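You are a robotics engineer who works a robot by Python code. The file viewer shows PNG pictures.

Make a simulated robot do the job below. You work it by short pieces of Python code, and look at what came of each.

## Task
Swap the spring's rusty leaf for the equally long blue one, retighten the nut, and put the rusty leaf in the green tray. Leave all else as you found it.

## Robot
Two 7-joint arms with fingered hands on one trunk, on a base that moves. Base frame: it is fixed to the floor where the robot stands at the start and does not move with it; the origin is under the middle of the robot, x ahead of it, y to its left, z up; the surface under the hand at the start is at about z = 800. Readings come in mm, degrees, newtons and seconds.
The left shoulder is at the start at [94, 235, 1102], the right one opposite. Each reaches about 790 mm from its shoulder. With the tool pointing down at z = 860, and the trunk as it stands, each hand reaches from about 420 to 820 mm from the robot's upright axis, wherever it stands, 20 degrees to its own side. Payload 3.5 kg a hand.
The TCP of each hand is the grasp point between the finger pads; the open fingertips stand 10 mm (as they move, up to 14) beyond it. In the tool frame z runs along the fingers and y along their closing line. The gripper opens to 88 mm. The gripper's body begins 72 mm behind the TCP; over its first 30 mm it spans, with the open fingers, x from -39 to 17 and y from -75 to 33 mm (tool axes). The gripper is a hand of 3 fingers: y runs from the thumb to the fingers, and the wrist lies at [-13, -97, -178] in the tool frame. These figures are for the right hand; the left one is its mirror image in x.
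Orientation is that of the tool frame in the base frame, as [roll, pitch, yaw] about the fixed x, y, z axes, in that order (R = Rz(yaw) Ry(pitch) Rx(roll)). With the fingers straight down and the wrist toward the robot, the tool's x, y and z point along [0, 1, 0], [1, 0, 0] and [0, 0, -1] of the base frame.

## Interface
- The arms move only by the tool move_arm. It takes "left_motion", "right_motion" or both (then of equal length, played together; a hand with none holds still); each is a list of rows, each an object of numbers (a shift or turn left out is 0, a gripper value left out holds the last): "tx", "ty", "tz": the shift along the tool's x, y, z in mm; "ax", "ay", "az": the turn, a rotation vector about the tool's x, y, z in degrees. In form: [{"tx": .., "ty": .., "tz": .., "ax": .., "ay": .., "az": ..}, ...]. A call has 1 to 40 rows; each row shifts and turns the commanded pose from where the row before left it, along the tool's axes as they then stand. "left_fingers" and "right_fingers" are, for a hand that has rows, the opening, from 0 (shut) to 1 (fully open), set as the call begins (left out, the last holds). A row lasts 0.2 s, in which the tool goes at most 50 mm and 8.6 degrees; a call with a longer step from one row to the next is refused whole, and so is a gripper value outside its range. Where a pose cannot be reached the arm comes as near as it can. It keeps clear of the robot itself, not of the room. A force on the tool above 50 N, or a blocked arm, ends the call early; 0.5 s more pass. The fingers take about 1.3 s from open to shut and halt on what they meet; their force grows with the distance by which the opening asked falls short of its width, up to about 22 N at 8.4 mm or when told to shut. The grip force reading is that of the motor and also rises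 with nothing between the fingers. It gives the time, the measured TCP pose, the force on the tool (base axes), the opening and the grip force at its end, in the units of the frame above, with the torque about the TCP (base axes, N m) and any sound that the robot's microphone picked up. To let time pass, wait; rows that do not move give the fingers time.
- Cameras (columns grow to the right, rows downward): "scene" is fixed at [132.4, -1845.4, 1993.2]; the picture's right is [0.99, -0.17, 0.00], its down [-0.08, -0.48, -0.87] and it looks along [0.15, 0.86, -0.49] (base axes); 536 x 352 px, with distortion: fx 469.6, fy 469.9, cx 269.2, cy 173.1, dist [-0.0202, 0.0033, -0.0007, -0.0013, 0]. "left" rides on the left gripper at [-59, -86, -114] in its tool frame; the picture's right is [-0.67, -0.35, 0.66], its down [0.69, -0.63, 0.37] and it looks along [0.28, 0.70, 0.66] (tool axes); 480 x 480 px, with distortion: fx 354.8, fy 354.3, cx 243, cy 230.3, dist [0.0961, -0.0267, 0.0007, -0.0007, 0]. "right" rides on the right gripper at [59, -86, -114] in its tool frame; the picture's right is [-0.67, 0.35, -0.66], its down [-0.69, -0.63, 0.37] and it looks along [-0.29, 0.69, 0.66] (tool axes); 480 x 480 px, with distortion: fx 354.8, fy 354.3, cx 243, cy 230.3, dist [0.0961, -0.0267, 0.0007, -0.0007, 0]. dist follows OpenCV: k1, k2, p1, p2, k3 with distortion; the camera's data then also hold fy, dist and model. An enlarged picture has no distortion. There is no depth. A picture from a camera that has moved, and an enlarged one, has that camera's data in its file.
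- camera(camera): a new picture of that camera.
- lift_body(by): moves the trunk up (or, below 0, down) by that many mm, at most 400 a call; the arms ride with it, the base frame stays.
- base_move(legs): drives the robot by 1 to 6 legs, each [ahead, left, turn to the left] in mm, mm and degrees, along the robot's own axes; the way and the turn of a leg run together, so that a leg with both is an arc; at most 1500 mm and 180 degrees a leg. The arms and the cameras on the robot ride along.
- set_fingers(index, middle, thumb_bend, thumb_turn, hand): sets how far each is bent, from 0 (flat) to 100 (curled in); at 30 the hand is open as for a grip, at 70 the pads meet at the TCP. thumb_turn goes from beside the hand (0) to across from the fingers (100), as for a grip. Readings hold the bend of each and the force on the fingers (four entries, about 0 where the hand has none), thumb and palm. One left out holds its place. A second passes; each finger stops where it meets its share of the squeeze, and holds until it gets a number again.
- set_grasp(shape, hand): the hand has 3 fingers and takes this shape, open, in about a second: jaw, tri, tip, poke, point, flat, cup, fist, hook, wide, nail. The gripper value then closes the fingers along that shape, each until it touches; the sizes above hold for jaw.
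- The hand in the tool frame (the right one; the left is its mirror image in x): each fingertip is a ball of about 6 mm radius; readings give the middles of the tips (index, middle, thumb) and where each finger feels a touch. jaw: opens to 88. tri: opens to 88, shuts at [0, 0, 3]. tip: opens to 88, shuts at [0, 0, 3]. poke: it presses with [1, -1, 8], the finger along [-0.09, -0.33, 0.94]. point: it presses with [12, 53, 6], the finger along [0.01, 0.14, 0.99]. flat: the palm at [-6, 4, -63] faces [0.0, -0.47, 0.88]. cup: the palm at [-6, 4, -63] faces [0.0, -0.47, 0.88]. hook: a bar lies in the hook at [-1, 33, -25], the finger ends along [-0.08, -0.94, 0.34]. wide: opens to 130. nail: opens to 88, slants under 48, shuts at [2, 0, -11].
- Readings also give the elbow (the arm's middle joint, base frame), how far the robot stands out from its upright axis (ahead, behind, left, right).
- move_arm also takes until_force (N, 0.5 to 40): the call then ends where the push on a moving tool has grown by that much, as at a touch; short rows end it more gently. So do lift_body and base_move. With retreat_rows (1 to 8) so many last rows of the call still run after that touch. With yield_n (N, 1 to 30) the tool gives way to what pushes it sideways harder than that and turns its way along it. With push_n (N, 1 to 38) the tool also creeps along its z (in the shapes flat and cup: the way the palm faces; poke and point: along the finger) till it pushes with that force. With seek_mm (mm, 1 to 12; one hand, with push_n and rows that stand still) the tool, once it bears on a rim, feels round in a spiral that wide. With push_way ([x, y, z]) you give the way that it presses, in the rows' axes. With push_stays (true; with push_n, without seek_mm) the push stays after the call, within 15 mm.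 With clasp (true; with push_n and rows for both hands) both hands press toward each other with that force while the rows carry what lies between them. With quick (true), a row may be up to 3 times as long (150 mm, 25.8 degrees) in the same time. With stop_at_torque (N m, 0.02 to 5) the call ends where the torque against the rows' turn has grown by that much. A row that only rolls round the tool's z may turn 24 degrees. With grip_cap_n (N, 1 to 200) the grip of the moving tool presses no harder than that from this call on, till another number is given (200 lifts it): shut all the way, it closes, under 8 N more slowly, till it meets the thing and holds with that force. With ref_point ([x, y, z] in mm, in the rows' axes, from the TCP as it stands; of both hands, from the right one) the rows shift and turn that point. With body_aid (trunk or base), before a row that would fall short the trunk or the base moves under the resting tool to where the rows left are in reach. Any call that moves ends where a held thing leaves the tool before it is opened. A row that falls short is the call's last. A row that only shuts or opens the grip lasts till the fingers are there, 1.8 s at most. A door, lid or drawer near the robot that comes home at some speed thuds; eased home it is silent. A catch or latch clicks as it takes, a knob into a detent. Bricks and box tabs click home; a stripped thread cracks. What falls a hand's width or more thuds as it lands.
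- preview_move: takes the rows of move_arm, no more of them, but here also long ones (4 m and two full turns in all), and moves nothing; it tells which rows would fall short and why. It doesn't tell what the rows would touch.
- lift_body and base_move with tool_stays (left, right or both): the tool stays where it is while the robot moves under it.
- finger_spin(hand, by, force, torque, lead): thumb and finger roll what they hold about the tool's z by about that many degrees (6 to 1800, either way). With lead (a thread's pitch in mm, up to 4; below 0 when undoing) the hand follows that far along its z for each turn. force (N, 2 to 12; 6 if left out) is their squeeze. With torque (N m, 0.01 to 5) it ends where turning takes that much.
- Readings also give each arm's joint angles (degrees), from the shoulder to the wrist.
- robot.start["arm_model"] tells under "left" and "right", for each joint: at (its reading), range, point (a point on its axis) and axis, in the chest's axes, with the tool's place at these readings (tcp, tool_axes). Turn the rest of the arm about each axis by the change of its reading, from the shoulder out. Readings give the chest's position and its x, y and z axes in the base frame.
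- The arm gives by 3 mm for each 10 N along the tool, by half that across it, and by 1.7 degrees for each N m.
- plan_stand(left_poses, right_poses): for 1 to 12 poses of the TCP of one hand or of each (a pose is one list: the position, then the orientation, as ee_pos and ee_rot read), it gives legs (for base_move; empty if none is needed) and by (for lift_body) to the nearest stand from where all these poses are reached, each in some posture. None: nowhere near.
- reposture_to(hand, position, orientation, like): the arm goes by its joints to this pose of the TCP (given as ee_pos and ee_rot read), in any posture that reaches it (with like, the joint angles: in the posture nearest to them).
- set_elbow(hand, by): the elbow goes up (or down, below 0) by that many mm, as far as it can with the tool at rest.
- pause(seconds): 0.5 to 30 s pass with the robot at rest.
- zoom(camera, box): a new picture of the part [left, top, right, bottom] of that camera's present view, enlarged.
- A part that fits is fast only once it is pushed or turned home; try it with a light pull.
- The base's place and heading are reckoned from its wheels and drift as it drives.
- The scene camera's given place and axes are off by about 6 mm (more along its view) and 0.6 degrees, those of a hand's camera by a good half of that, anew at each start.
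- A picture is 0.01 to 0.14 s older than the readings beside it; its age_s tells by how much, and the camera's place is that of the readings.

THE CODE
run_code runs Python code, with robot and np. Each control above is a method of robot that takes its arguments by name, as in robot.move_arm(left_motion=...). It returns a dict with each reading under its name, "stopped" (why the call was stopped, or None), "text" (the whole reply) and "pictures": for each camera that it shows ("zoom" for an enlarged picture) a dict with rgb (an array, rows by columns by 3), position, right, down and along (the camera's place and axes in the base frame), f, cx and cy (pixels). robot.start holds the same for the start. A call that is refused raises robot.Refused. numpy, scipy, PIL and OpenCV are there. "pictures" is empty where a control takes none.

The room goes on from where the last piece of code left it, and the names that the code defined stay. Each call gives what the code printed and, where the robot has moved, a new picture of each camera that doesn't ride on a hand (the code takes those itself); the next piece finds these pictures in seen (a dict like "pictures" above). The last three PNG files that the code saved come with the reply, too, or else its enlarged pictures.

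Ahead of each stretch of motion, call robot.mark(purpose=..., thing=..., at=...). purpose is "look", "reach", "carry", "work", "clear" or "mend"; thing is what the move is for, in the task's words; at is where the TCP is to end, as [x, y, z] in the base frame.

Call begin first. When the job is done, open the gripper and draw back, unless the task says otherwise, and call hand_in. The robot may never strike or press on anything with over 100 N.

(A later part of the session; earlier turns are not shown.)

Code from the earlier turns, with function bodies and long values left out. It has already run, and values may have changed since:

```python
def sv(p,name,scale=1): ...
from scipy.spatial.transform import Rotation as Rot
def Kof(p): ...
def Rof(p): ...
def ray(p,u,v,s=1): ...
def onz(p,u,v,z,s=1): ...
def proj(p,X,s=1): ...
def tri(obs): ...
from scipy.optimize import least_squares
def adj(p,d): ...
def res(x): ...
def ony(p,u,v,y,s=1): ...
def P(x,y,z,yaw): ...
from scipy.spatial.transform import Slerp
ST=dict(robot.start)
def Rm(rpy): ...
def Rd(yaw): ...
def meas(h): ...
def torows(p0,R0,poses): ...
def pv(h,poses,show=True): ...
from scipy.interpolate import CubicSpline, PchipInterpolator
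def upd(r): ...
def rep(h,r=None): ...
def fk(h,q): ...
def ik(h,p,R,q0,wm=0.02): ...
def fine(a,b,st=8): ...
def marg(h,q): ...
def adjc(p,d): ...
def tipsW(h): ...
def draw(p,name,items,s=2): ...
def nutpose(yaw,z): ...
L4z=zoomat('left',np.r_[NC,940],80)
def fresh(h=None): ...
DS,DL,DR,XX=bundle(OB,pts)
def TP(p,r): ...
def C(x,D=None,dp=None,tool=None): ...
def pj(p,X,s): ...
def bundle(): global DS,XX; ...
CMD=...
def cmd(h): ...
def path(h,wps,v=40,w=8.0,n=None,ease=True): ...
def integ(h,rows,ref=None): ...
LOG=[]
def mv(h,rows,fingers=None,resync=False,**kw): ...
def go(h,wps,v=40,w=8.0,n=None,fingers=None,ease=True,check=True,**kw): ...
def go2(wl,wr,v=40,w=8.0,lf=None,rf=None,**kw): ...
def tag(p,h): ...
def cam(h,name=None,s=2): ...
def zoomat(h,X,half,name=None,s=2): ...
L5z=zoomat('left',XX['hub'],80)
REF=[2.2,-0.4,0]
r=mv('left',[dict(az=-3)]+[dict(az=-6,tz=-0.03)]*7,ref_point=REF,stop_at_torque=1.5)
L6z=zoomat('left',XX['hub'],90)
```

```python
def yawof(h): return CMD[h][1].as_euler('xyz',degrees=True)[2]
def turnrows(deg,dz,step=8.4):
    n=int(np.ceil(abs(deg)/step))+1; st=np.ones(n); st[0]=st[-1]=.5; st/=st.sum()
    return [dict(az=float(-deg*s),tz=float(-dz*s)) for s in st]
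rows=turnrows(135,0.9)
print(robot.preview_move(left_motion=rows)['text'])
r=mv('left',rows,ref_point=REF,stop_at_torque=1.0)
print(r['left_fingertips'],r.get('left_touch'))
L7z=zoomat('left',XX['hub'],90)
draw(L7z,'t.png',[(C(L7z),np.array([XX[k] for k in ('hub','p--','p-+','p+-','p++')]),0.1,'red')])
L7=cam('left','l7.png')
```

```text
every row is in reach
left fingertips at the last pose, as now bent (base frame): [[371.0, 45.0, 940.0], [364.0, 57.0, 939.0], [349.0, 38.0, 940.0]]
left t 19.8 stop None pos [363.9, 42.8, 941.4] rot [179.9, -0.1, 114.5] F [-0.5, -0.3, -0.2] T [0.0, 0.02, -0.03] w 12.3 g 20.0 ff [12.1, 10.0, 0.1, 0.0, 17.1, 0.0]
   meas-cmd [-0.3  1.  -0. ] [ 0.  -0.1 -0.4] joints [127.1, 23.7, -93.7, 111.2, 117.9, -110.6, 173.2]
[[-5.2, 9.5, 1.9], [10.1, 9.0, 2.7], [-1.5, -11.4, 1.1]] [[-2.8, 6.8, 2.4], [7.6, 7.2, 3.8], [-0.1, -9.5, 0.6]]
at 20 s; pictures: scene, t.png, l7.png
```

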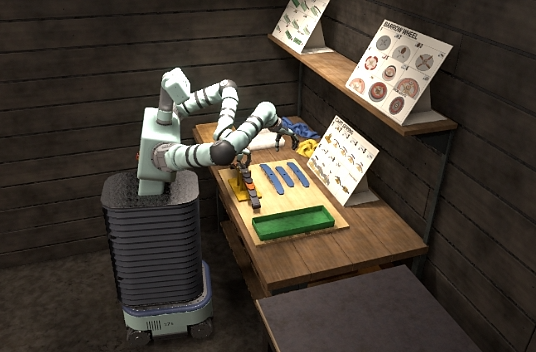

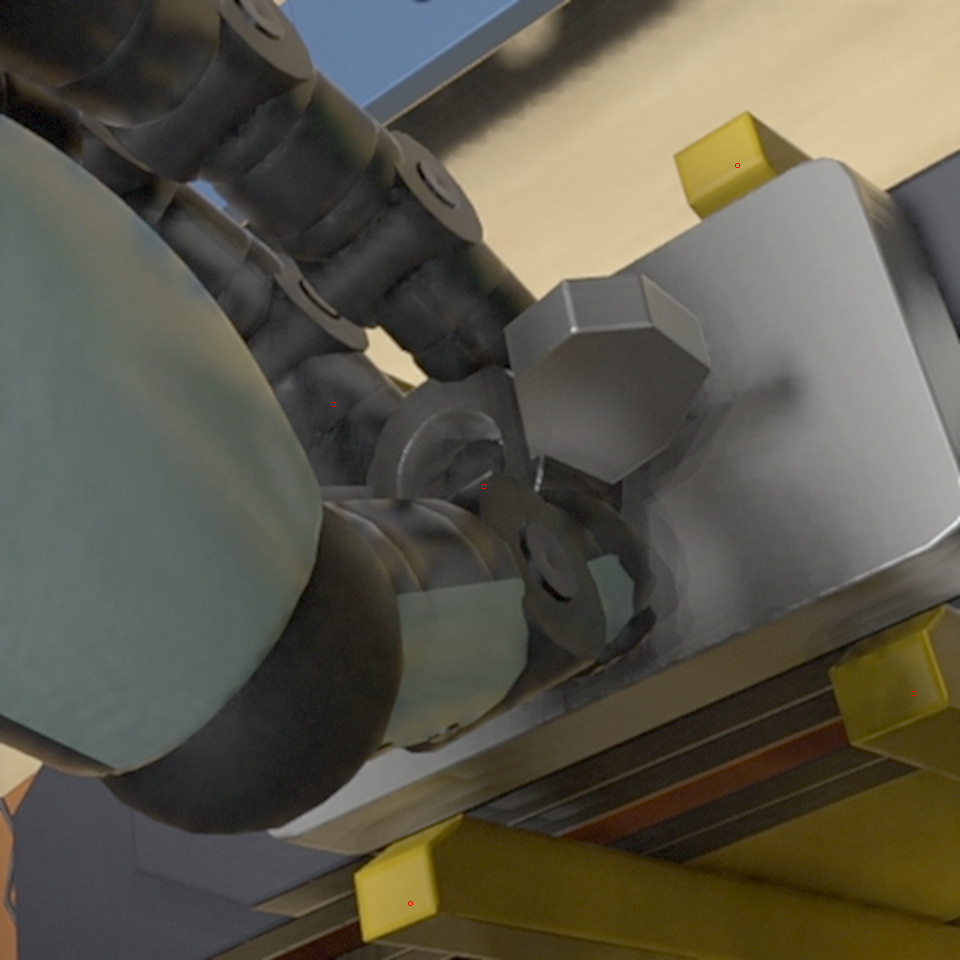

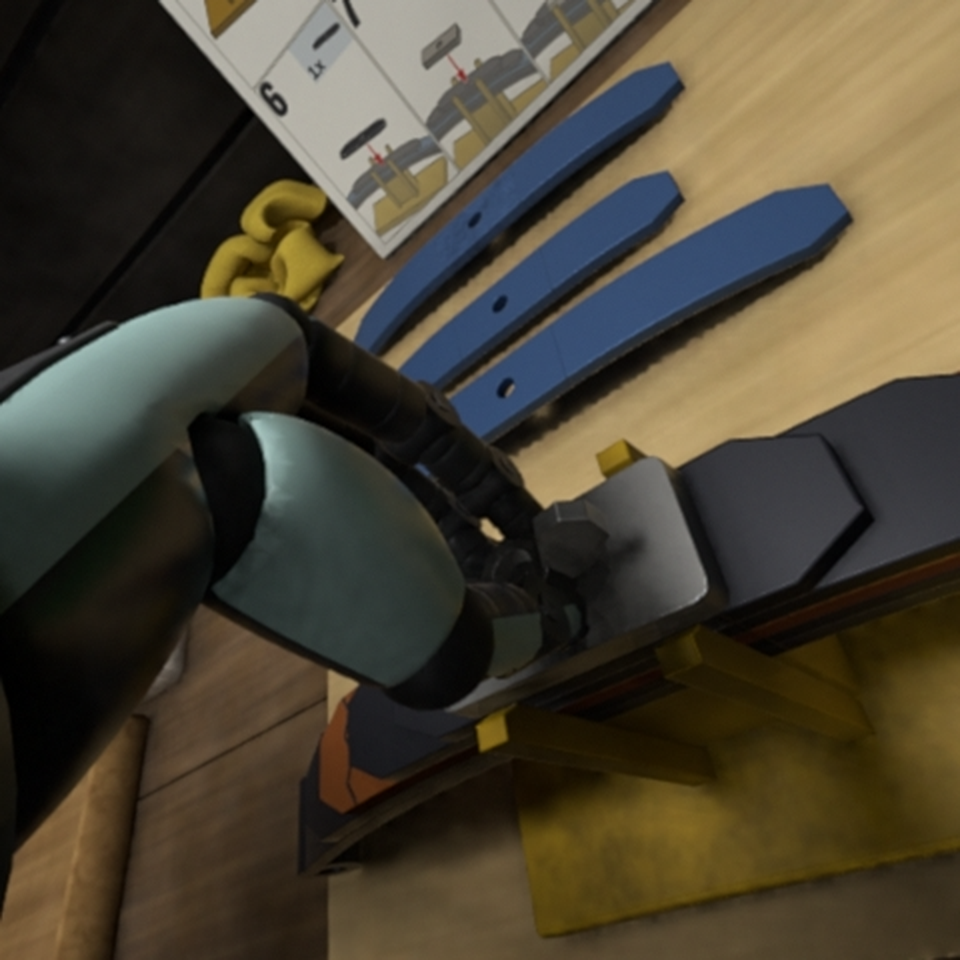

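```python
def swing(deg,lift=4.0,dz=0.0,opening=0.8):
    # open, roll by deg (seen from above) clear of the wings, come down with the hub at REF again
    h='left'; p,R=CMD[h]; c=p+R.apply(REF); R2=Rot.from_euler('z',deg,degrees=True)*R; p2=c-R2.apply(REF)+[0,0,dz]
    up=p2+[0,0,lift]
    rows=torows(p,R,[(p+(up-p)*s,R) for s in (0.0,0.15,0.55,1.0)])
    st=np.array([.35,.7,1,1,1,1,1,1,1,1,1,.7,.35]); st=st/st.sum()
    rows+=[dict(az=float(-deg*s)) for s in st]
    t=robot.preview_move(left_motion=rows)['text']
    if 'every row is in reach' not in t: raise RuntimeError(t)
    mv(h,rows,fingers=opening)
    r=mv(h,[dict(tz=lift/2)]*2+[{}]*6,fingers=0.0)
    print(r['left_fingertips'],r.get('left_touch'))
    return r
r=swing(-180)
L8z=zoomat('left',XX['hub'],90,'t0.png')
```

```text
left t 24.9 stop None pos [362.1, 45.9, 945.8] rot [179.7, -0.1, -65.6] F [-0.4, -0.1, 0.4] T [0.03, -0.03, 0.0] w 69.0 g 0.1 ff [0.0, 0.0, 0.1, 0.1, 0.1, 0.1]
   meas-cmd [0.5 0.4 0.4] [-0.3  0.2 -0.5] joints [94.5, 27.3, -62.3, 83.4, 157.7, -112.3, -41.2]
left t 26.9 stop None pos [360.1, 45.5, 943.8] rot [179.6, -0.1, -65.4] F [-1.4, -0.1, -0.1] T [0.04, 0.02, 0.0] w 19.8 g 0.0 ff [0.0, 0.0, 0.0, 0.0, 0.1, 0.0]
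   meas-cmd [-1.5  0.   2.4] [-0.3  0.3 -0.3] joints [94.1, 27.1, -62.4, 83.6, 157.0, -111.9, -41.2]
[[-4.6, 13.7, 2.7], [8.5, 14.1, 2.9], [0.4, -19.3, 3.0]] None
at 27 s; pictures: scene, t0.png
```

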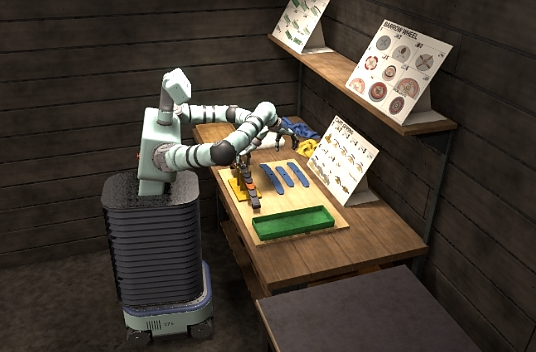

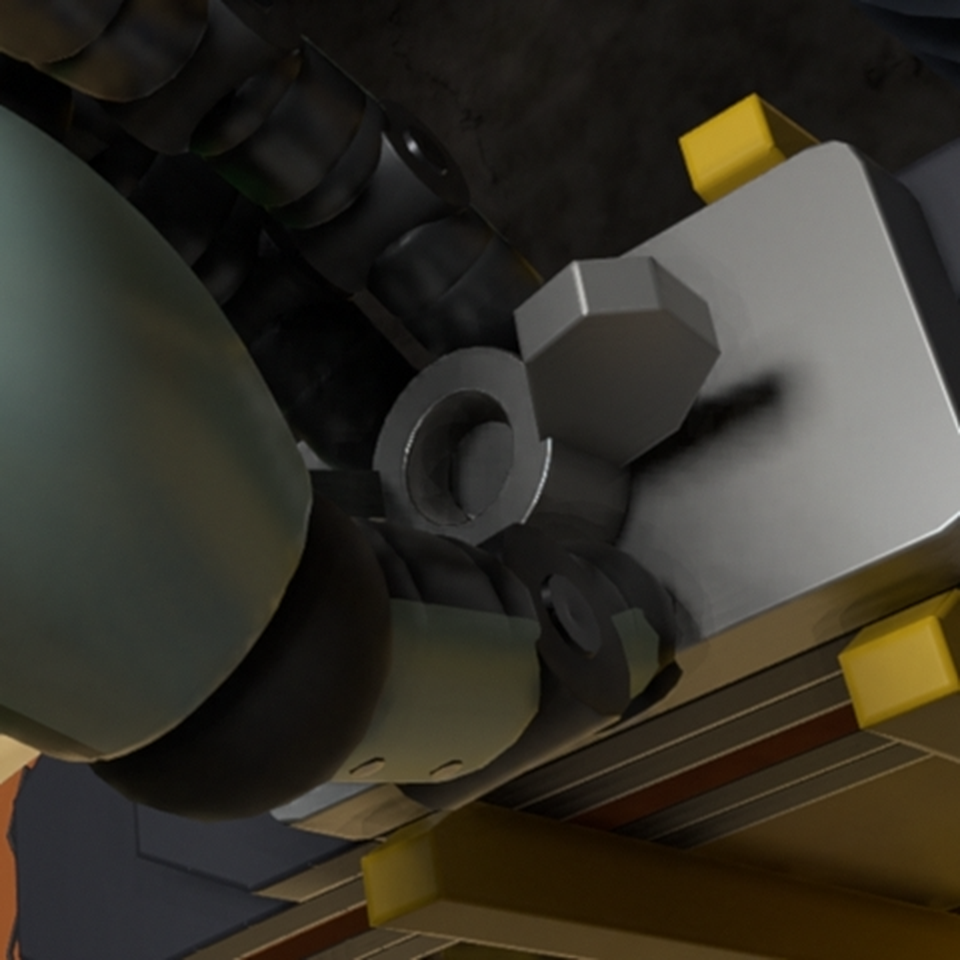

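```python
r=fresh('left'); print(r['left_fingertips'],r.get('left_touch'),meas('left')[0]-CMD['left'][0])
if r['left_gripper_force']>10 and r['left_finger forces'][4]>5:
    rows=turnrows(180,1.2+1.0)+[{},{}]
    t=robot.preview_move(left_motion=rows)['text']; print(t)
    if 'every row is in reach' in t:
        r=mv('left',rows,ref_point=REF,stop_at_torque=0.8)
        print(r['left_fingertips'],r.get('left_touch'),r.get('left_mean force'))
        L9z=zoomat('left',XX['hub'],90,'t0.png')
```

```text
left t 27.6 stop None pos [362.8, 47.7, 940.7] rot [179.6, -0.1, -65.5] F [-0.9, 0.8, 0.5] T [0.0, 0.02, 0.01] w 12.2 g 15.5 ff [7.6, 4.4, 0.0, 0.0, 11.6, 0.0]
[[-5.1, 10.3, 3.6], [9.6, 8.7, 2.8], [-0.2, -12.7, 2.3]] [[-3.4, 6.8, 3.0], [6.6, 6.4, 2.6], [0.4, -8.8, 3.0]] [ 1.2  2.2 -0.7]
every row is in reach
left fingertips at the last pose, as now bent (base frame): [[373.0, 46.0, 941.0], [365.0, 59.0, 941.0], [350.0, 41.0, 942.0]]
left t 32.8 stop None pos [365.8, 39.1, 942.0] rot [179.8, 0.4, 114.8] F [5.9, -8.5, -0.8] T [-0.01, -0.05, -0.1] w 10.3 g 22.1 ff [13.2, 12.1, 0.0, 0.0, 17.6, 0.0]
   meas-cmd [ 1.6 -2.7 -1.6] [-0.4 -0.4 -0.1] joints [130.3, 23.5, -95.9, 111.2, 117.7, -106.5, 172.0]
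[[-4.1, 6.4, 2.2], [9.3, 11.2, 2.7], [-2.5, -9.0, 0.9]] [[-1.0, 5.2, 4.0], [7.6, 8.0, 2.5], [-0.1, -7.1, 1.1]] [4.91, -7.89, -1.0]
at 33 s; pictures: scene, t0.png
```

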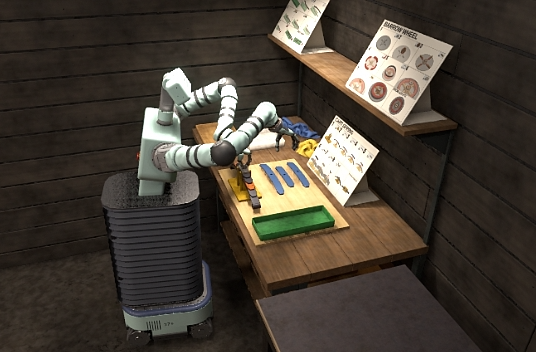

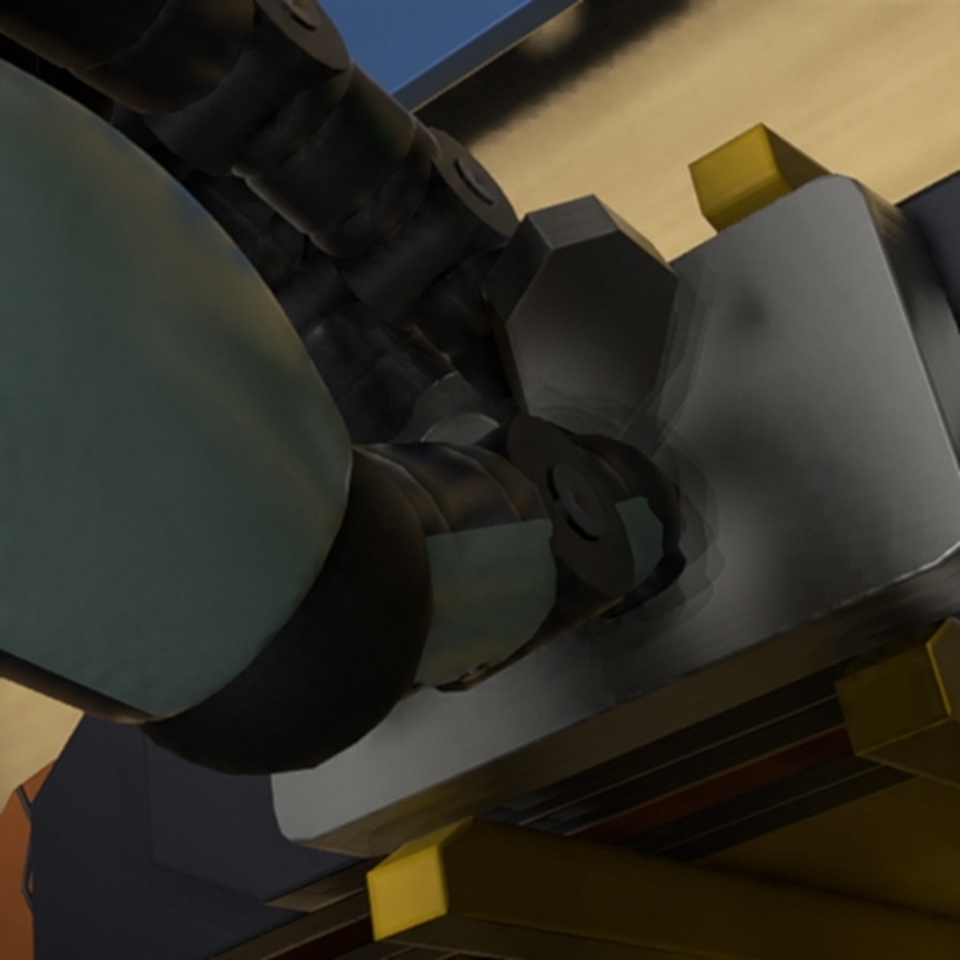

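```python
def locate(p,obs,s=2):
    # translation of the tool that best explains known points
    def f(d):
        c=C(p,tool=(p['tool'][0]+d,p['tool'][1]))
        return np.concatenate([pj(c,XX[k],s)-uv for k,uv in obs.items()]+[d*1.0])
    so=least_squares(f,np.zeros(3)); return p['tool'][0]+so.x,so.fun[:-3]
print('L4',locate(L4z,{'p-+':(816,48),'p+-':(447,866)}),L4z['tool'][0])
print('L7',locate(L7z,{'p+-':(720,160),'p-+':(397,892),'p--':(891,673)}),L7z['tool'][0])
print('L8',locate(L8z,{'p-+':(727,143),'p+-':(404,877),'p++':(896,672)}),L8z['tool'][0])
print('L9',locate(L9z,{'p+-':(735,170),'p-+':(408,890),'p--':(893,686)}),L9z['tool'][0])
print(CMD['left'][0])
S5=zoomat('scene',XX['hub'],20,'s.png',2)
```

```text
L4 (array([361.6,  47.1, 941.4]), array([-1.2, -0.7,  1.2,  0.6])) [361.8  46.  941.5]
L7 (array([362.4,  41.2, 941.5]), array([ 0.7, -1.7, -0.7, -4.2,  0.1,  5.1])) [363.9  42.8 941.4]
L8 (array([361.6,  45.6, 941.9]), array([ 0.5,  1.5, -0.8,  1.2,  0.4, -2.2])) [360.1  45.5 943.8]
L9 (array([364.2,  37.8, 943.4]), array([-0.5, -0.9, -1. , -3.1,  1.3,  3.5])) [365.8  39.1 942. ]
[364.2  41.8 943.6]
at 33 s; pictures: s.png
```

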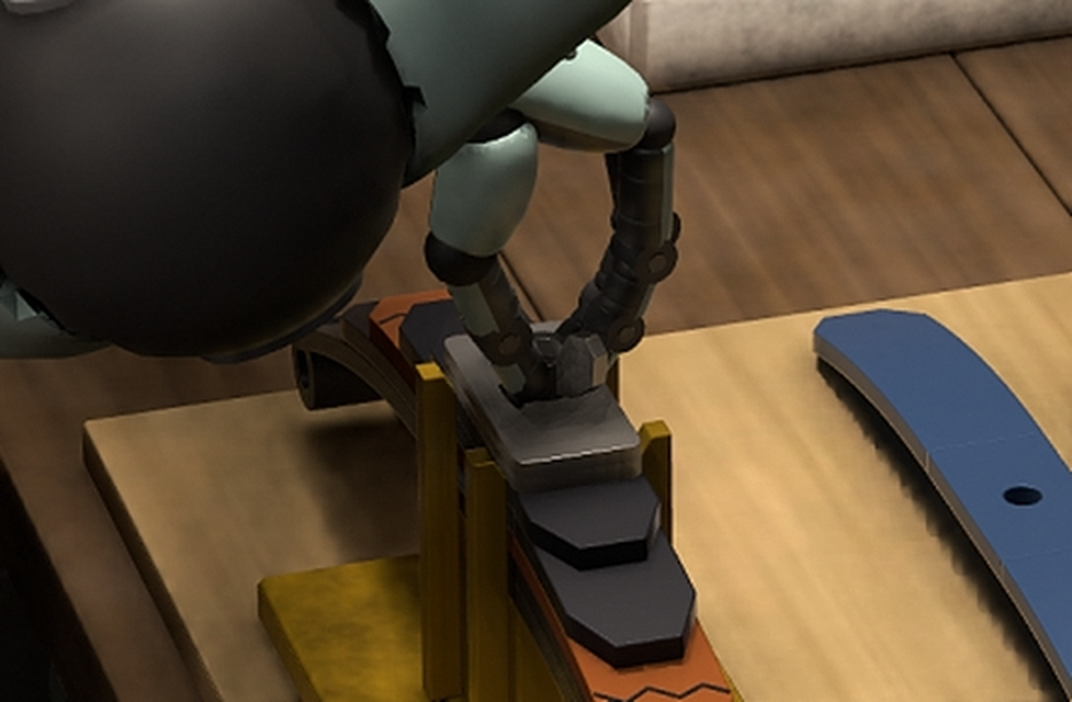

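```python
def zfrom(p,uv,xy,tool=None,s=2):
    o,r=ray(C(p,tool=tool),*uv,s); t=((np.array(xy)-o[:2])@r[:2])/(r[:2]@r[:2]); return o+t*r
t8=(locate(L8z,{'p-+':(727,143),'p+-':(404,877),'p++':(896,672)})[0],L8z['tool'][1])
print(zfrom(L8z,(586,315),XX['wingtop2'][:2],t8),XX['wingtop2'],zfrom(L8z,(460,458),XX['hub'][:2],t8),XX['hub'])
HC=(CMD['left'][0]+CMD['left'][1].apply(REF))[:2]; print('hub in commanded frame',HC)
REF=[1.3,-0.4,0]
def npose(yaw,z):
    R=Rd(yaw); return (np.r_[HC,z]-R.apply(REF),R)
def swing(yaw,z,lift=4.0,opening=0.8):
    h='left'; p,R=CMD[h]; p2,R2=npose(yaw,z); deg=yaw-yawof(h)
    up=p2+[0,0,lift]
    rows=torows(p,R,[(p+(up-p)*s,R) for s in (0.0,0.15,0.55,1.0)])
    st=np.array([.35,.7,1,1,1,1,1,1,1,1,1,.7,.35]); st=st/st.sum()
    rows+=[dict(az=float(-deg*s)) for s in st]
    rows+=[dict(tz=lift/2)]*2
    t=robot.preview_move(left_motion=rows)['text']
    if 'every row is in reach' not in t: raise RuntimeError(t)
    return mv(h,rows,fingers=opening)
r=swing(-66,942.4)
L10z=zoomat('left',XX['hub'],90,'t0.png')
```

```text
[361.4  65.7 954.6] [361.1  65.9 954.5] [362.1  44.  941.7] [362.3  43.8 940.5]
hub in commanded frame [362.9  43.6]
left t 38.9 stop None pos [361.7, 44.8, 943.2] rot [179.8, -0.1, -66.4] F [1.2, 0.5, -0.1] T [0.0, 0.05, -0.03] w 71.2 g 0.1 ff [0.1, 0.1, 0.0, 0.0, 0.0, 0.1]
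   meas-cmd [-0.3  0.1  0.8] [-0.3  0.1 -0.4] joints [95.1, 27.2, -63.4, 83.2, 158.1, -111.9, -42.5]
at 39 s; pictures: scene, t0.png
```

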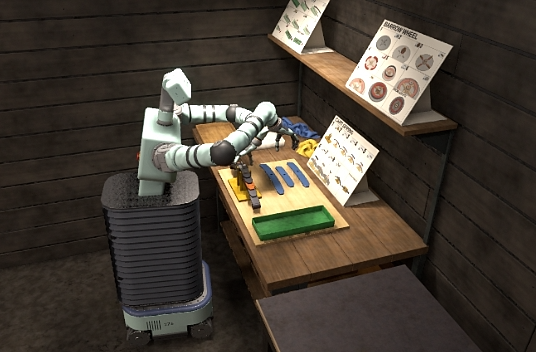

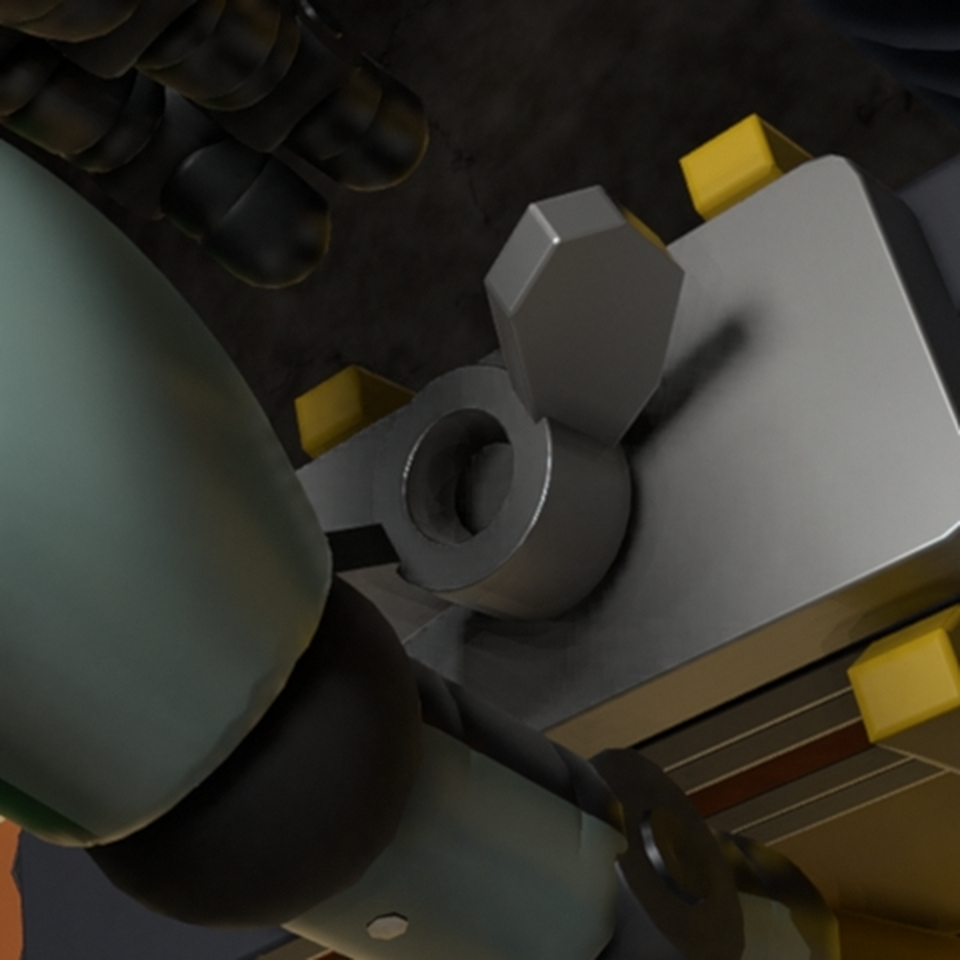

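```python
t10=(locate(L10z,{'p-+':(727,158),'p--':(331,405),'p++':(905,686)})[0],L10z['tool'][1]); print(t10[0],CMD['left'][0])
hz=zfrom(L10z,(459,477),XX['hub'][:2],t10); print(hz)
w=onz(C(L10z,tool=t10),556,241,XX['wingtop2'][2]+hz[2]-XX['hub'][2],2)-hz; w0=XX['wingtop2']-XX['hub']
print('wing turned',np.degrees(np.arctan2(w[1],w[0])-np.arctan2(w0[1],w0[0])),np.hypot(*w[:2]),np.hypot(*w0[:2]))
def shut(h,cap,extra=3):
    r=mv(h,[{}],fingers=0.0,grip_cap_n=cap)
    for i in range(extra):
        ff=r[h+'_finger forces']
        if ff[4]>0.35*min(cap,15) and ff[0]+ff[1]>0.35*min(cap,15): break
        r=fresh(h)
    print('   tips',r[h+'_fingertips'],'touch',r.get(h+'_touch')); return r
r=shut('left',11)
rows=turnrows(180,1.0+0.7)+[{},{}]
t=robot.preview_move(left_motion=rows)['text']; print(t)
if 'every row is in reach' in t and r['left_finger forces'][4]>3:
    r=mv('left',rows,ref_point=REF,stop_at_torque=0.8)
    print(r['left_fingertips'],r.get('left_touch'),r.get('left_mean force'))
    L11z=zoomat('left',XX['hub'],90,'t0.png')
```

```text
[361.4  44.9 941.5] [362.   44.7 942.4]
[362.3  43.9 942.3]
wing turned 16.73475669001203 22.144751407639472 22.14046971407587
left t 42.0 stop None pos [361.4, 44.8, 943.3] rot [179.8, 0.0, -66.3] F [-1.8, 0.4, 0.2] T [-0.01, 0.05, -0.02] w 8.3 g 7.8 ff [7.7, 4.8, 0.0, 0.0, 11.1, 0.0]
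   meas-cmd [-0.6  0.1  0.9] [-0.2  0.1 -0.3] joints [95.1, 27.2, -63.4, 83.2, 158.0, -111.8, -42.4]
   tips [[-5.4, 9.5, 3.7], [10.3, 9.1, 4.7], [0.1, -14.5, 3.7]] touch [[-3.4, 5.5, 3.5], [8.0, 3.8, 4.6], [0.0, -11.3, 3.5]]
every row is in reach
left fingertips at the last pose, as now bent (base frame): [[373.0, 45.0, 941.0], [366.0, 58.0, 941.0], [349.0, 40.0, 942.0]]
left t 47.1 stop None pos [364.3, 44.3, 943.8] rot [-179.9, -0.3, 113.7] F [1.9, 0.9, 0.0] T [-0.03, -0.02, -0.09] w 8.1 g 10.8 ff [11.0, 8.3, 0.0, 0.0, 10.2, 0.0]
   meas-cmd [ 0.5  1.7 -0.3] [ 0.1  0.2 -0.3] joints [130.7, 24.1, -96.0, 111.7, 117.7, -106.0, 170.4]
[[-4.6, 9.1, 4.3], [9.6, 9.1, 3.1], [0.9, -13.9, 3.2]] [[-3.0, 7.1, 4.6], [6.0, 7.6, 3.6], [0.7, -10.9, 2.6]] [1.66, 1.19, 0.23]
at 47 s; pictures: scene, t0.png
```

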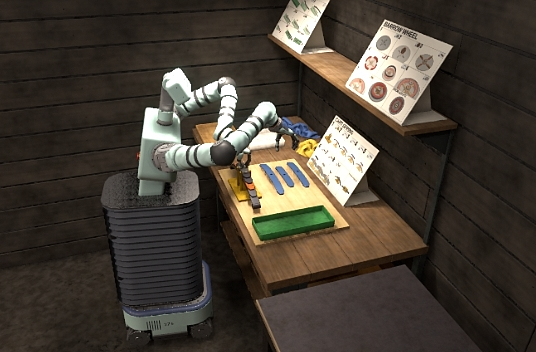

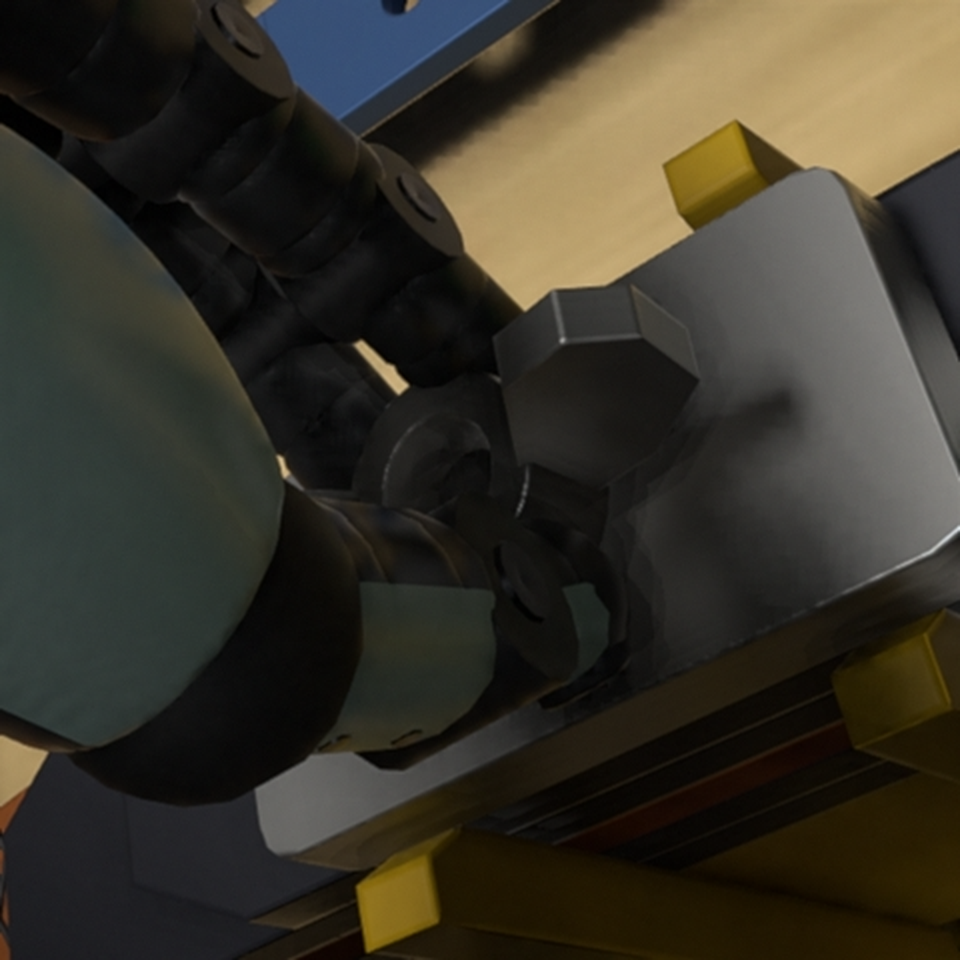

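```python
r=mv('left',[dict(tz=-0.7)]*3+[{},{}])
print(r['left_fingertips'],r.get('left_touch'),r.get('left_mean force'))
L12z=zoomat('left',XX['hub'],90,'t0.png')
```

```text
left t 48.2 stop None pos [364.6, 44.8, 944.3] rot [-179.9, -0.3, 113.7] F [2.6, 1.4, -4.3] T [0.01, -0.01, -0.04] w 8.1 g 11.2 ff [11.1, 8.0, 0.0, 0.0, 9.8, 0.1]
   meas-cmd [ 0.8  2.2 -1.9] [ 0.1  0.2 -0.3] joints [130.8, 24.1, -96.0, 111.8, 117.9, -106.0, 170.3]
[[-4.6, 9.1, 4.3], [9.6, 9.1, 3.1], [0.9, -13.9, 3.2]] [[-2.6, 7.0, 3.4], [6.0, 6.9, 4.1], [1.2, -10.1, 2.3]] [2.39, 1.68, -3.97]
at 48 s; pictures: scene, t0.png
```

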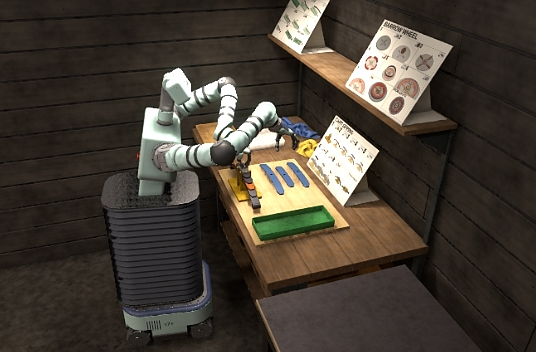

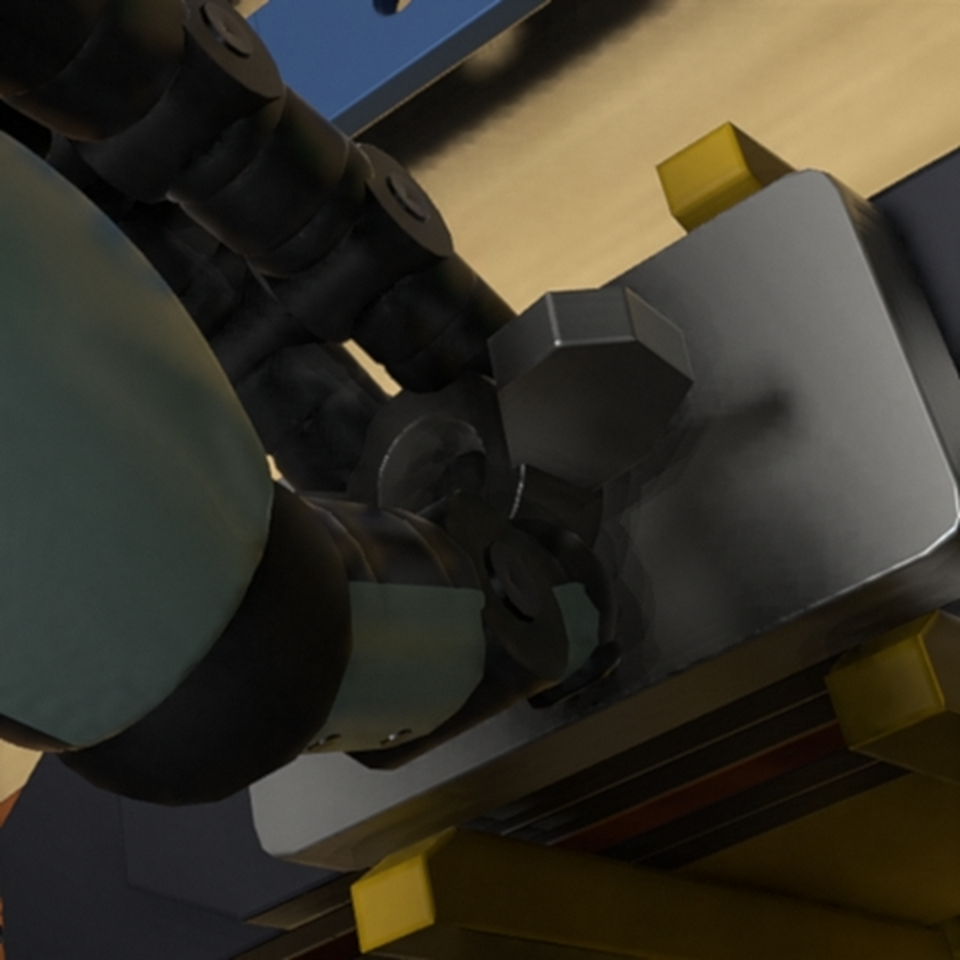

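```python
halves=3; 
def undo():
    global halves
    z=942.4+0.9*(halves-2)
    swing(-66,z); r=shut('left',11)
    assert r['left_finger forces'][4]>3
    rows=turnrows(180,0.9+0.8)+[dict(tz=-0.9)]*2+[{},{}]
    t=robot.preview_move(left_motion=rows)['text']
    assert 'every row is in reach' in t,t
    r=mv('left',rows,ref_point=REF,stop_at_torque=0.8); halves+=1
    print('halves',halves,r['left_fingertips'],r.get('left_touch'),r.get('left_mean force'))
    return r
for i in range(2):
    r=undo()
    if r['stopped'] or r['left_mean force'][2]>-1.5 or np.hypot(*r['left_mean force'][:2])>6: break
L13z=zoomat('left',XX['hub'],90,'t0.png')
```

```text
left t 54.4 stop None pos [361.6, 45.9, 945.2] rot [179.9, 0.2, -66.5] F [0.7, 0.5, -0.4] T [-0.01, -0.01, -0.01] w 73.4 g 0.0 ff [0.0, 0.0, 0.0, 0.0, 0.1, 0.0]
   meas-cmd [-0.4  1.2  1.9] [ 0.1  0.1 -0.5] joints [95.0, 27.0, -63.3, 82.8, 158.0, -112.3, -42.3]
left t 57.7 stop None pos [361.4, 45.6, 944.6] rot [179.9, 0.2, -66.5] F [-2.1, 1.1, 0.5] T [-0.02, 0.0, -0.02] w 10.9 g 11.2 ff [6.5, 4.8, 0.0, 0.1, 8.5, 0.0]
   meas-cmd [-0.6  0.9  1.3] [ 0.1  0.1 -0.5] joints [94.9, 27.0, -63.3, 82.9, 158.0, -112.2, -42.2]
   tips [[-5.2, 9.4, 3.5], [9.8, 8.9, 3.9], [0.6, -13.1, 2.4]] touch [[-3.6, 8.2, 3.3], [9.0, 4.8, 4.0], [0.6, -9.7, 2.3]]
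left t 63.2 stop None pos [363.2, 43.7, 947.2] rot [-179.8, -0.1, 113.5] F [2.3, -0.3, -1.7] T [-0.01, 0.0, -0.01] w 10.1 g 11.0 ff [6.9, 6.3, 0.0, 0.0, 9.3, 0.0]
   meas-cmd [-0.6  1.1  0.4] [-0.1  0.2 -0.5] joints [131.6, 24.3, -96.8, 112.0, 117.6, -104.4, 169.6]
halves 4 [[-5.9, 10.3, 3.5], [9.8, 8.9, 3.9], [-0.1, -12.8, 2.0]] [[-2.9, 6.7, 2.9], [8.7, 5.6, 3.6], [-0.4, -9.1, 2.6]] [1.17, -0.64, -2.31]
left t 68.7 stop None pos [361.8, 47.1, 945.2] rot [179.9, 0.1, -66.5] F [-0.2, 0.4, -0.3] T [-0.04, -0.01, 0.02] w 72.0 g 0.1 ff [0.0, 0.0, 0.1, 0.0, 0.0, 0.1]
   meas-cmd [-0.2  2.4  1. ] [-0.   0.1 -0.5] joints [95.1, 27.1, -63.1, 82.9, 158.3, -112.5, -42.0]
left t 71.8 stop None pos [360.5, 46.3, 945.0] rot [179.8, 0.1, -66.5] F [-2.1, -1.2, -0.7] T [0.03, 0.05, -0.01] w 9.9 g 11.2 ff [7.4, 5.4, 0.0, 0.1, 8.6, 0.0]
   meas-cmd [-1.5  1.6  0.8] [-0.1  0.2 -0.5] joints [95.1, 27.2, -63.1, 83.2, 158.2, -112.4, -41.9]
   tips [[-4.9, 9.7, 4.0], [9.2, 10.4, 4.4], [-0.5, -14.0, 1.7]] touch [[-2.6, 6.2, 3.8], [6.4, 6.4, 3.6], [-0.4, -10.5, 1.9]]
left t 77.3 stop None pos [365.2, 42.9, 946.9] rot [-179.9, 0.0, 113.5] F [2.4, -0.6, -4.6] T [0.01, -0.07, -0.04] w 8.7 g 11.0 ff [8.2, 5.8, 0.0, 0.0, 9.1, 0.1]
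   meas-cmd [ 1.4  0.3 -0.8] [-0.1  0.  -0.5] joints [131.4, 24.5, -96.1, 112.1, 117.8, -105.3, 169.9]
halves 5 [[-4.9, 9.7, 4.0], [10.2, 7.9, 3.6], [-0.7, -14.0, 2.0]] [[-3.3, 6.6, 3.7], [8.4, 5.5, 4.3], [-0.7, -9.8, 1.7]] [2.53, -0.59, -3.72]
at 77 s; pictures: scene, t0.png
```

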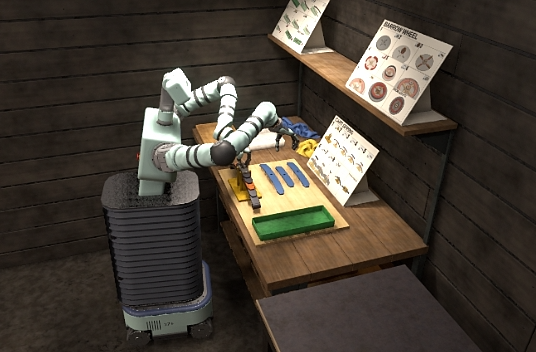

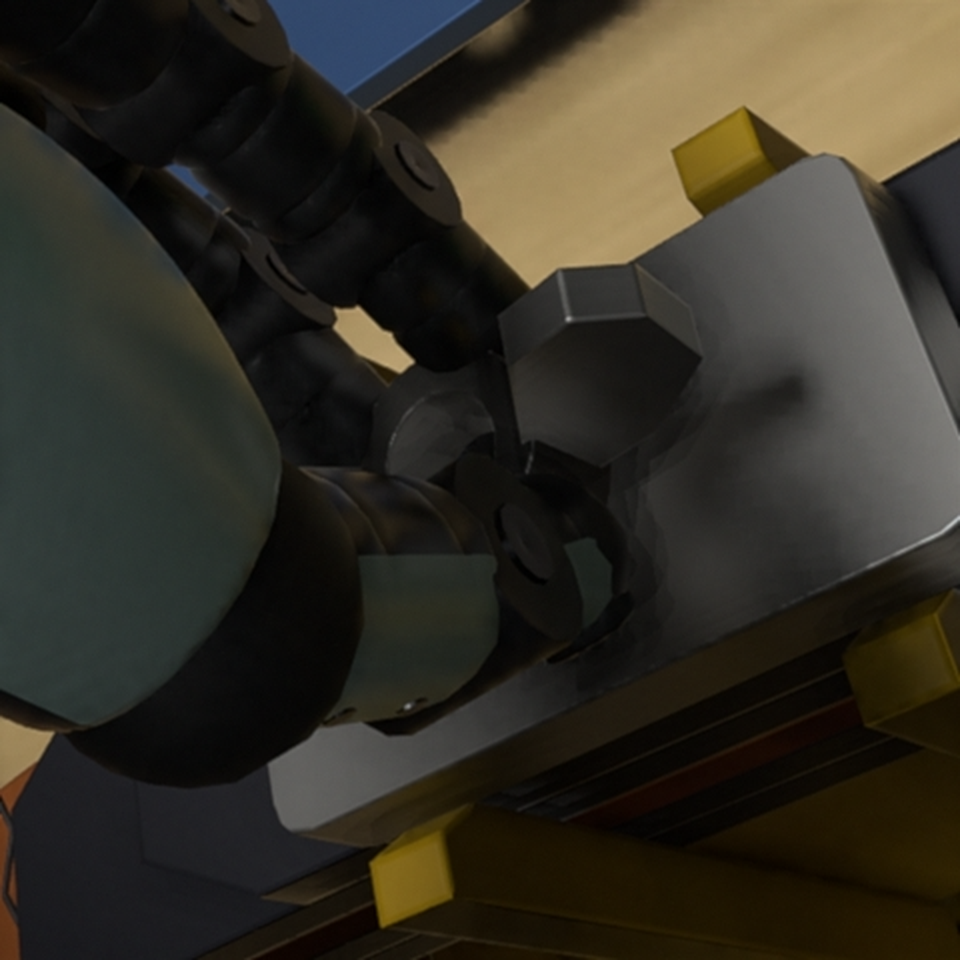

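```python
for i in range(2):
    r=undo()
    if r['stopped'] or r['left_mean force'][2]>-1.5 or np.hypot(*r['left_mean force'][:2])>6: break
L14z=zoomat('left',XX['hub'],90,'t0.png'); S5=zoomat('scene',XX['hub'],20,'s.png',2)
```

```text
left t 83.6 stop None pos [362.1, 44.5, 947.2] rot [179.9, 0.1, -66.7] F [0.3, 0.0, -0.8] T [0.01, -0.03, 0.01] w 73.0 g 0.1 ff [0.0, 0.1, 0.0, 0.0, 0.0, 0.1]
   meas-cmd [ 0.1 -0.2  2.1] [-0.   0.1 -0.7] joints [95.5, 27.1, -63.3, 82.9, 158.6, -112.4, -42.2]
left t 87.2 stop None pos [361.7, 46.7, 945.6] rot [179.9, 0.2, -66.7] F [-1.0, 0.1, 0.4] T [0.01, 0.01, -0.01] w 11.3 g 7.7 ff [5.0, 2.6, 0.1, 0.1, 6.3, 0.1]
   meas-cmd [-0.3  2.   0.5] [ 0.1  0.1 -0.7] joints [95.5, 27.1, -63.4, 82.9, 158.6, -112.4, -42.2]
   tips [[-5.2, 11.2, 3.6], [9.2, 9.7, 3.4], [0.3, -13.5, 1.9]] touch [[-3.6, 7.2, 4.0], [5.7, 7.0, 3.0], [-1.1, -8.5, 1.8]]
left t 92.7 stop None pos [363.2, 44.2, 948.8] rot [-179.8, -0.1, 113.3] F [0.3, 1.7, -6.1] T [0.01, -0.03, -0.05] w 11.0 g 10.8 ff [6.4, 5.0, 0.0, 0.0, 8.2, 0.1]
   meas-cmd [-0.6  1.6  0.2] [-0.1  0.2 -0.7] joints [131.3, 24.5, -96.3, 111.9, 117.6, -104.7, 169.1]
halves 6 [[-5.1, 10.2, 3.5], [8.4, 10.3, 3.2], [0.4, -12.7, 2.3]] [[-3.7, 8.3, 3.8], [5.5, 7.9, 3.8], [0.8, -9.2, 2.2]] [-0.07, 1.84, -5.57]
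left t 98.8 stop None pos [361.7, 46.1, 948.9] rot [-179.9, 0.0, -66.6] F [0.4, 0.6, -0.5] T [0.0, -0.01, 0.02] w 72.5 g 0.0 ff [0.0, 0.0, 0.0, 0.0, 0.1, 0.0]
   meas-cmd [-0.3  1.4  2.9] [-0.1 -0.1 -0.6] joints [95.2, 27.0, -63.5, 82.6, 158.2, -112.3, -42.6]
left t 102.0 stop None pos [361.7, 45.0, 948.5] rot [-179.9, 0.0, -66.6] F [-4.0, 1.0, 0.0] T [-0.02, 0.0, -0.05] w 9.6 g 11.0 ff [7.6, 4.8, 0.0, 0.0, 9.1, 0.1]
   meas-cmd [-0.3  0.3  2.5] [-0.1 -0.1 -0.6] joints [95.1, 27.0, -63.5, 82.7, 158.2, -112.3, -42.6]
   tips [[-4.8, 8.3, 3.1], [9.8, 8.7, 2.2], [-0.6, -14.1, 2.1]] touch [[-4.0, 7.2, 4.3], [9.7, 5.5, 3.4], [-0.4, -10.6, 2.0]]
left t 107.5 stop None pos [365.3, 43.3, 949.8] rot [179.8, 0.0, 113.1] F [1.9, -0.1, -4.6] T [0.01, -0.02, -0.01] w 8.1 g 11.0 ff [8.5, 4.5, 0.0, 0.0, 8.6, 0.1]
   meas-cmd [1.5 0.7 0.3] [-0.  -0.2 -0.9] joints [131.9, 24.4, -97.0, 112.1, 117.1, -103.7, 169.0]
halves 7 [[-4.8, 8.3, 3.1], [8.6, 9.6, 4.1], [-0.6, -14.1, 2.1]] [[-2.7, 6.3, 3.7], [8.0, 6.7, 3.9], [0.0, -9.9, 2.5]] [1.71, -0.04, -4.56]
at 108 s; pictures: scene, t0.png, s.png
```

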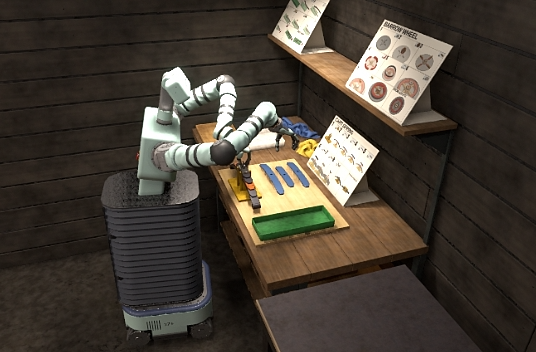

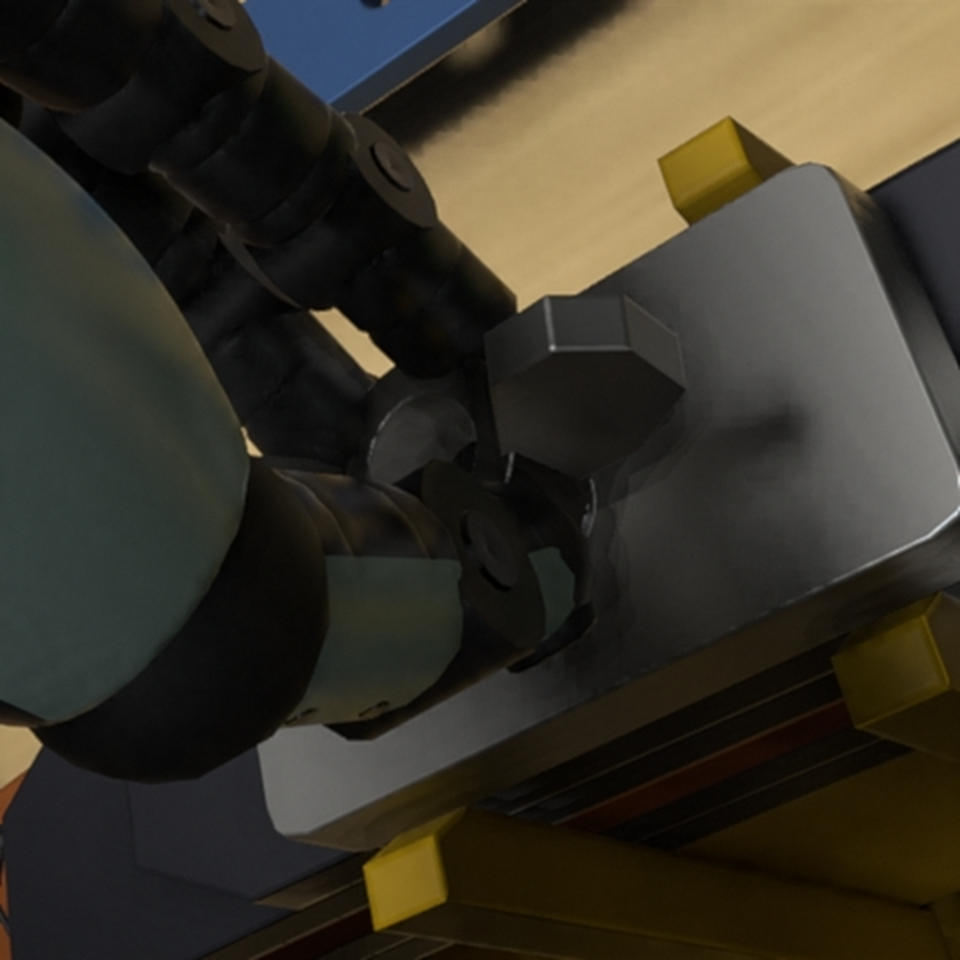

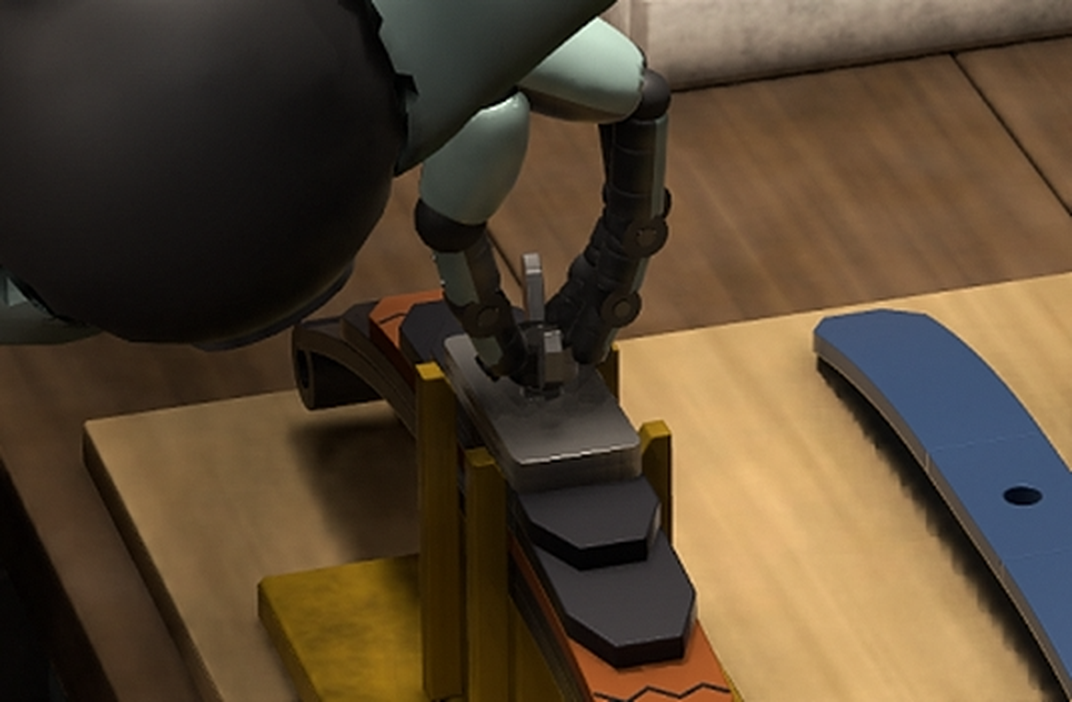

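```python
def undo():
    global halves,LZ
    z=942.4+0.9*(halves-2)
    swing(-66,z); LZ=zoomat('left',XX['hub'],90,'t1.png'); LZ['cmd']=CMD['left']
    r=shut('left',11)
    assert r['left_finger forces'][4]>3
    rows=turnrows(180,0.9+0.8)+[dict(tz=-0.9)]*2+[{},{}]
    t=robot.preview_move(left_motion=rows)['text']
    assert 'every row is in reach' in t,t
    r=mv('left',rows,ref_point=REF,stop_at_torque=0.8); halves+=1
    print('halves',halves,r['left_fingertips'],r.get('left_touch'),r.get('left_mean force'))
    return r
r=undo()
L15z=zoomat('left',XX['hub'],90,'t0.png'); S5=zoomat('scene',XX['hub'],20,'s.png',2)
```

```text
left t 113.8 stop None pos [361.9, 45.9, 949.0] rot [180.0, 0.3, -66.9] F [-0.5, -0.4, 0.6] T [-0.01, 0.01, -0.01] w 70.4 g 0.0 ff [0.0, 0.1, 0.0, 0.0, 0.2, 0.1]
   meas-cmd [-0.1  1.2  2.1] [ 0.2  0.1 -0.9] joints [95.8, 27.2, -64.4, 82.6, 158.9, -111.9, -43.3]
left t 116.8 stop None pos [360.5, 46.6, 948.2] rot [180.0, 0.3, -66.9] F [-2.8, 0.9, 0.6] T [0.0, 0.04, -0.07] w 10.8 g 11.2 ff [8.6, 5.2, 0.0, 0.0, 9.1, 0.0]
   meas-cmd [-1.5  1.9  1.3] [ 0.2  0.1 -0.9] joints [95.8, 27.2, -64.4, 82.5, 159.0, -111.9, -43.3]
   tips [[-4.4, 9.0, 3.8], [9.7, 9.4, 3.7], [0.1, -13.9, 1.7]] touch [[-3.4, 7.1, 4.1], [7.6, 6.3, 4.7], [0.0, -10.3, 2.0]]
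left t 122.2 stop None pos [364.9, 43.3, 951.5] rot [179.9, 0.1, 113.3] F [2.1, -1.8, -2.2] T [-0.02, 0.0, -0.06] w 9.3 g 11.4 ff [7.6, 5.0, 0.1, 0.0, 8.6, 0.0]
   meas-cmd [1.1 0.7 1.1] [-0.1 -0.2 -0.7] joints [132.7, 24.3, -97.7, 111.9, 117.4, -102.6, 168.5]
halves 8 [[-4.4, 9.0, 3.8], [10.8, 8.0, 3.5], [0.1, -13.9, 1.7]] [[-2.2, 7.1, 3.7], [10.0, 5.5, 4.1], [1.1, -9.9, 2.2]] [2.37, -0.73, -2.87]
at 122 s; pictures: scene, t1.png, t0.png, s.png
```

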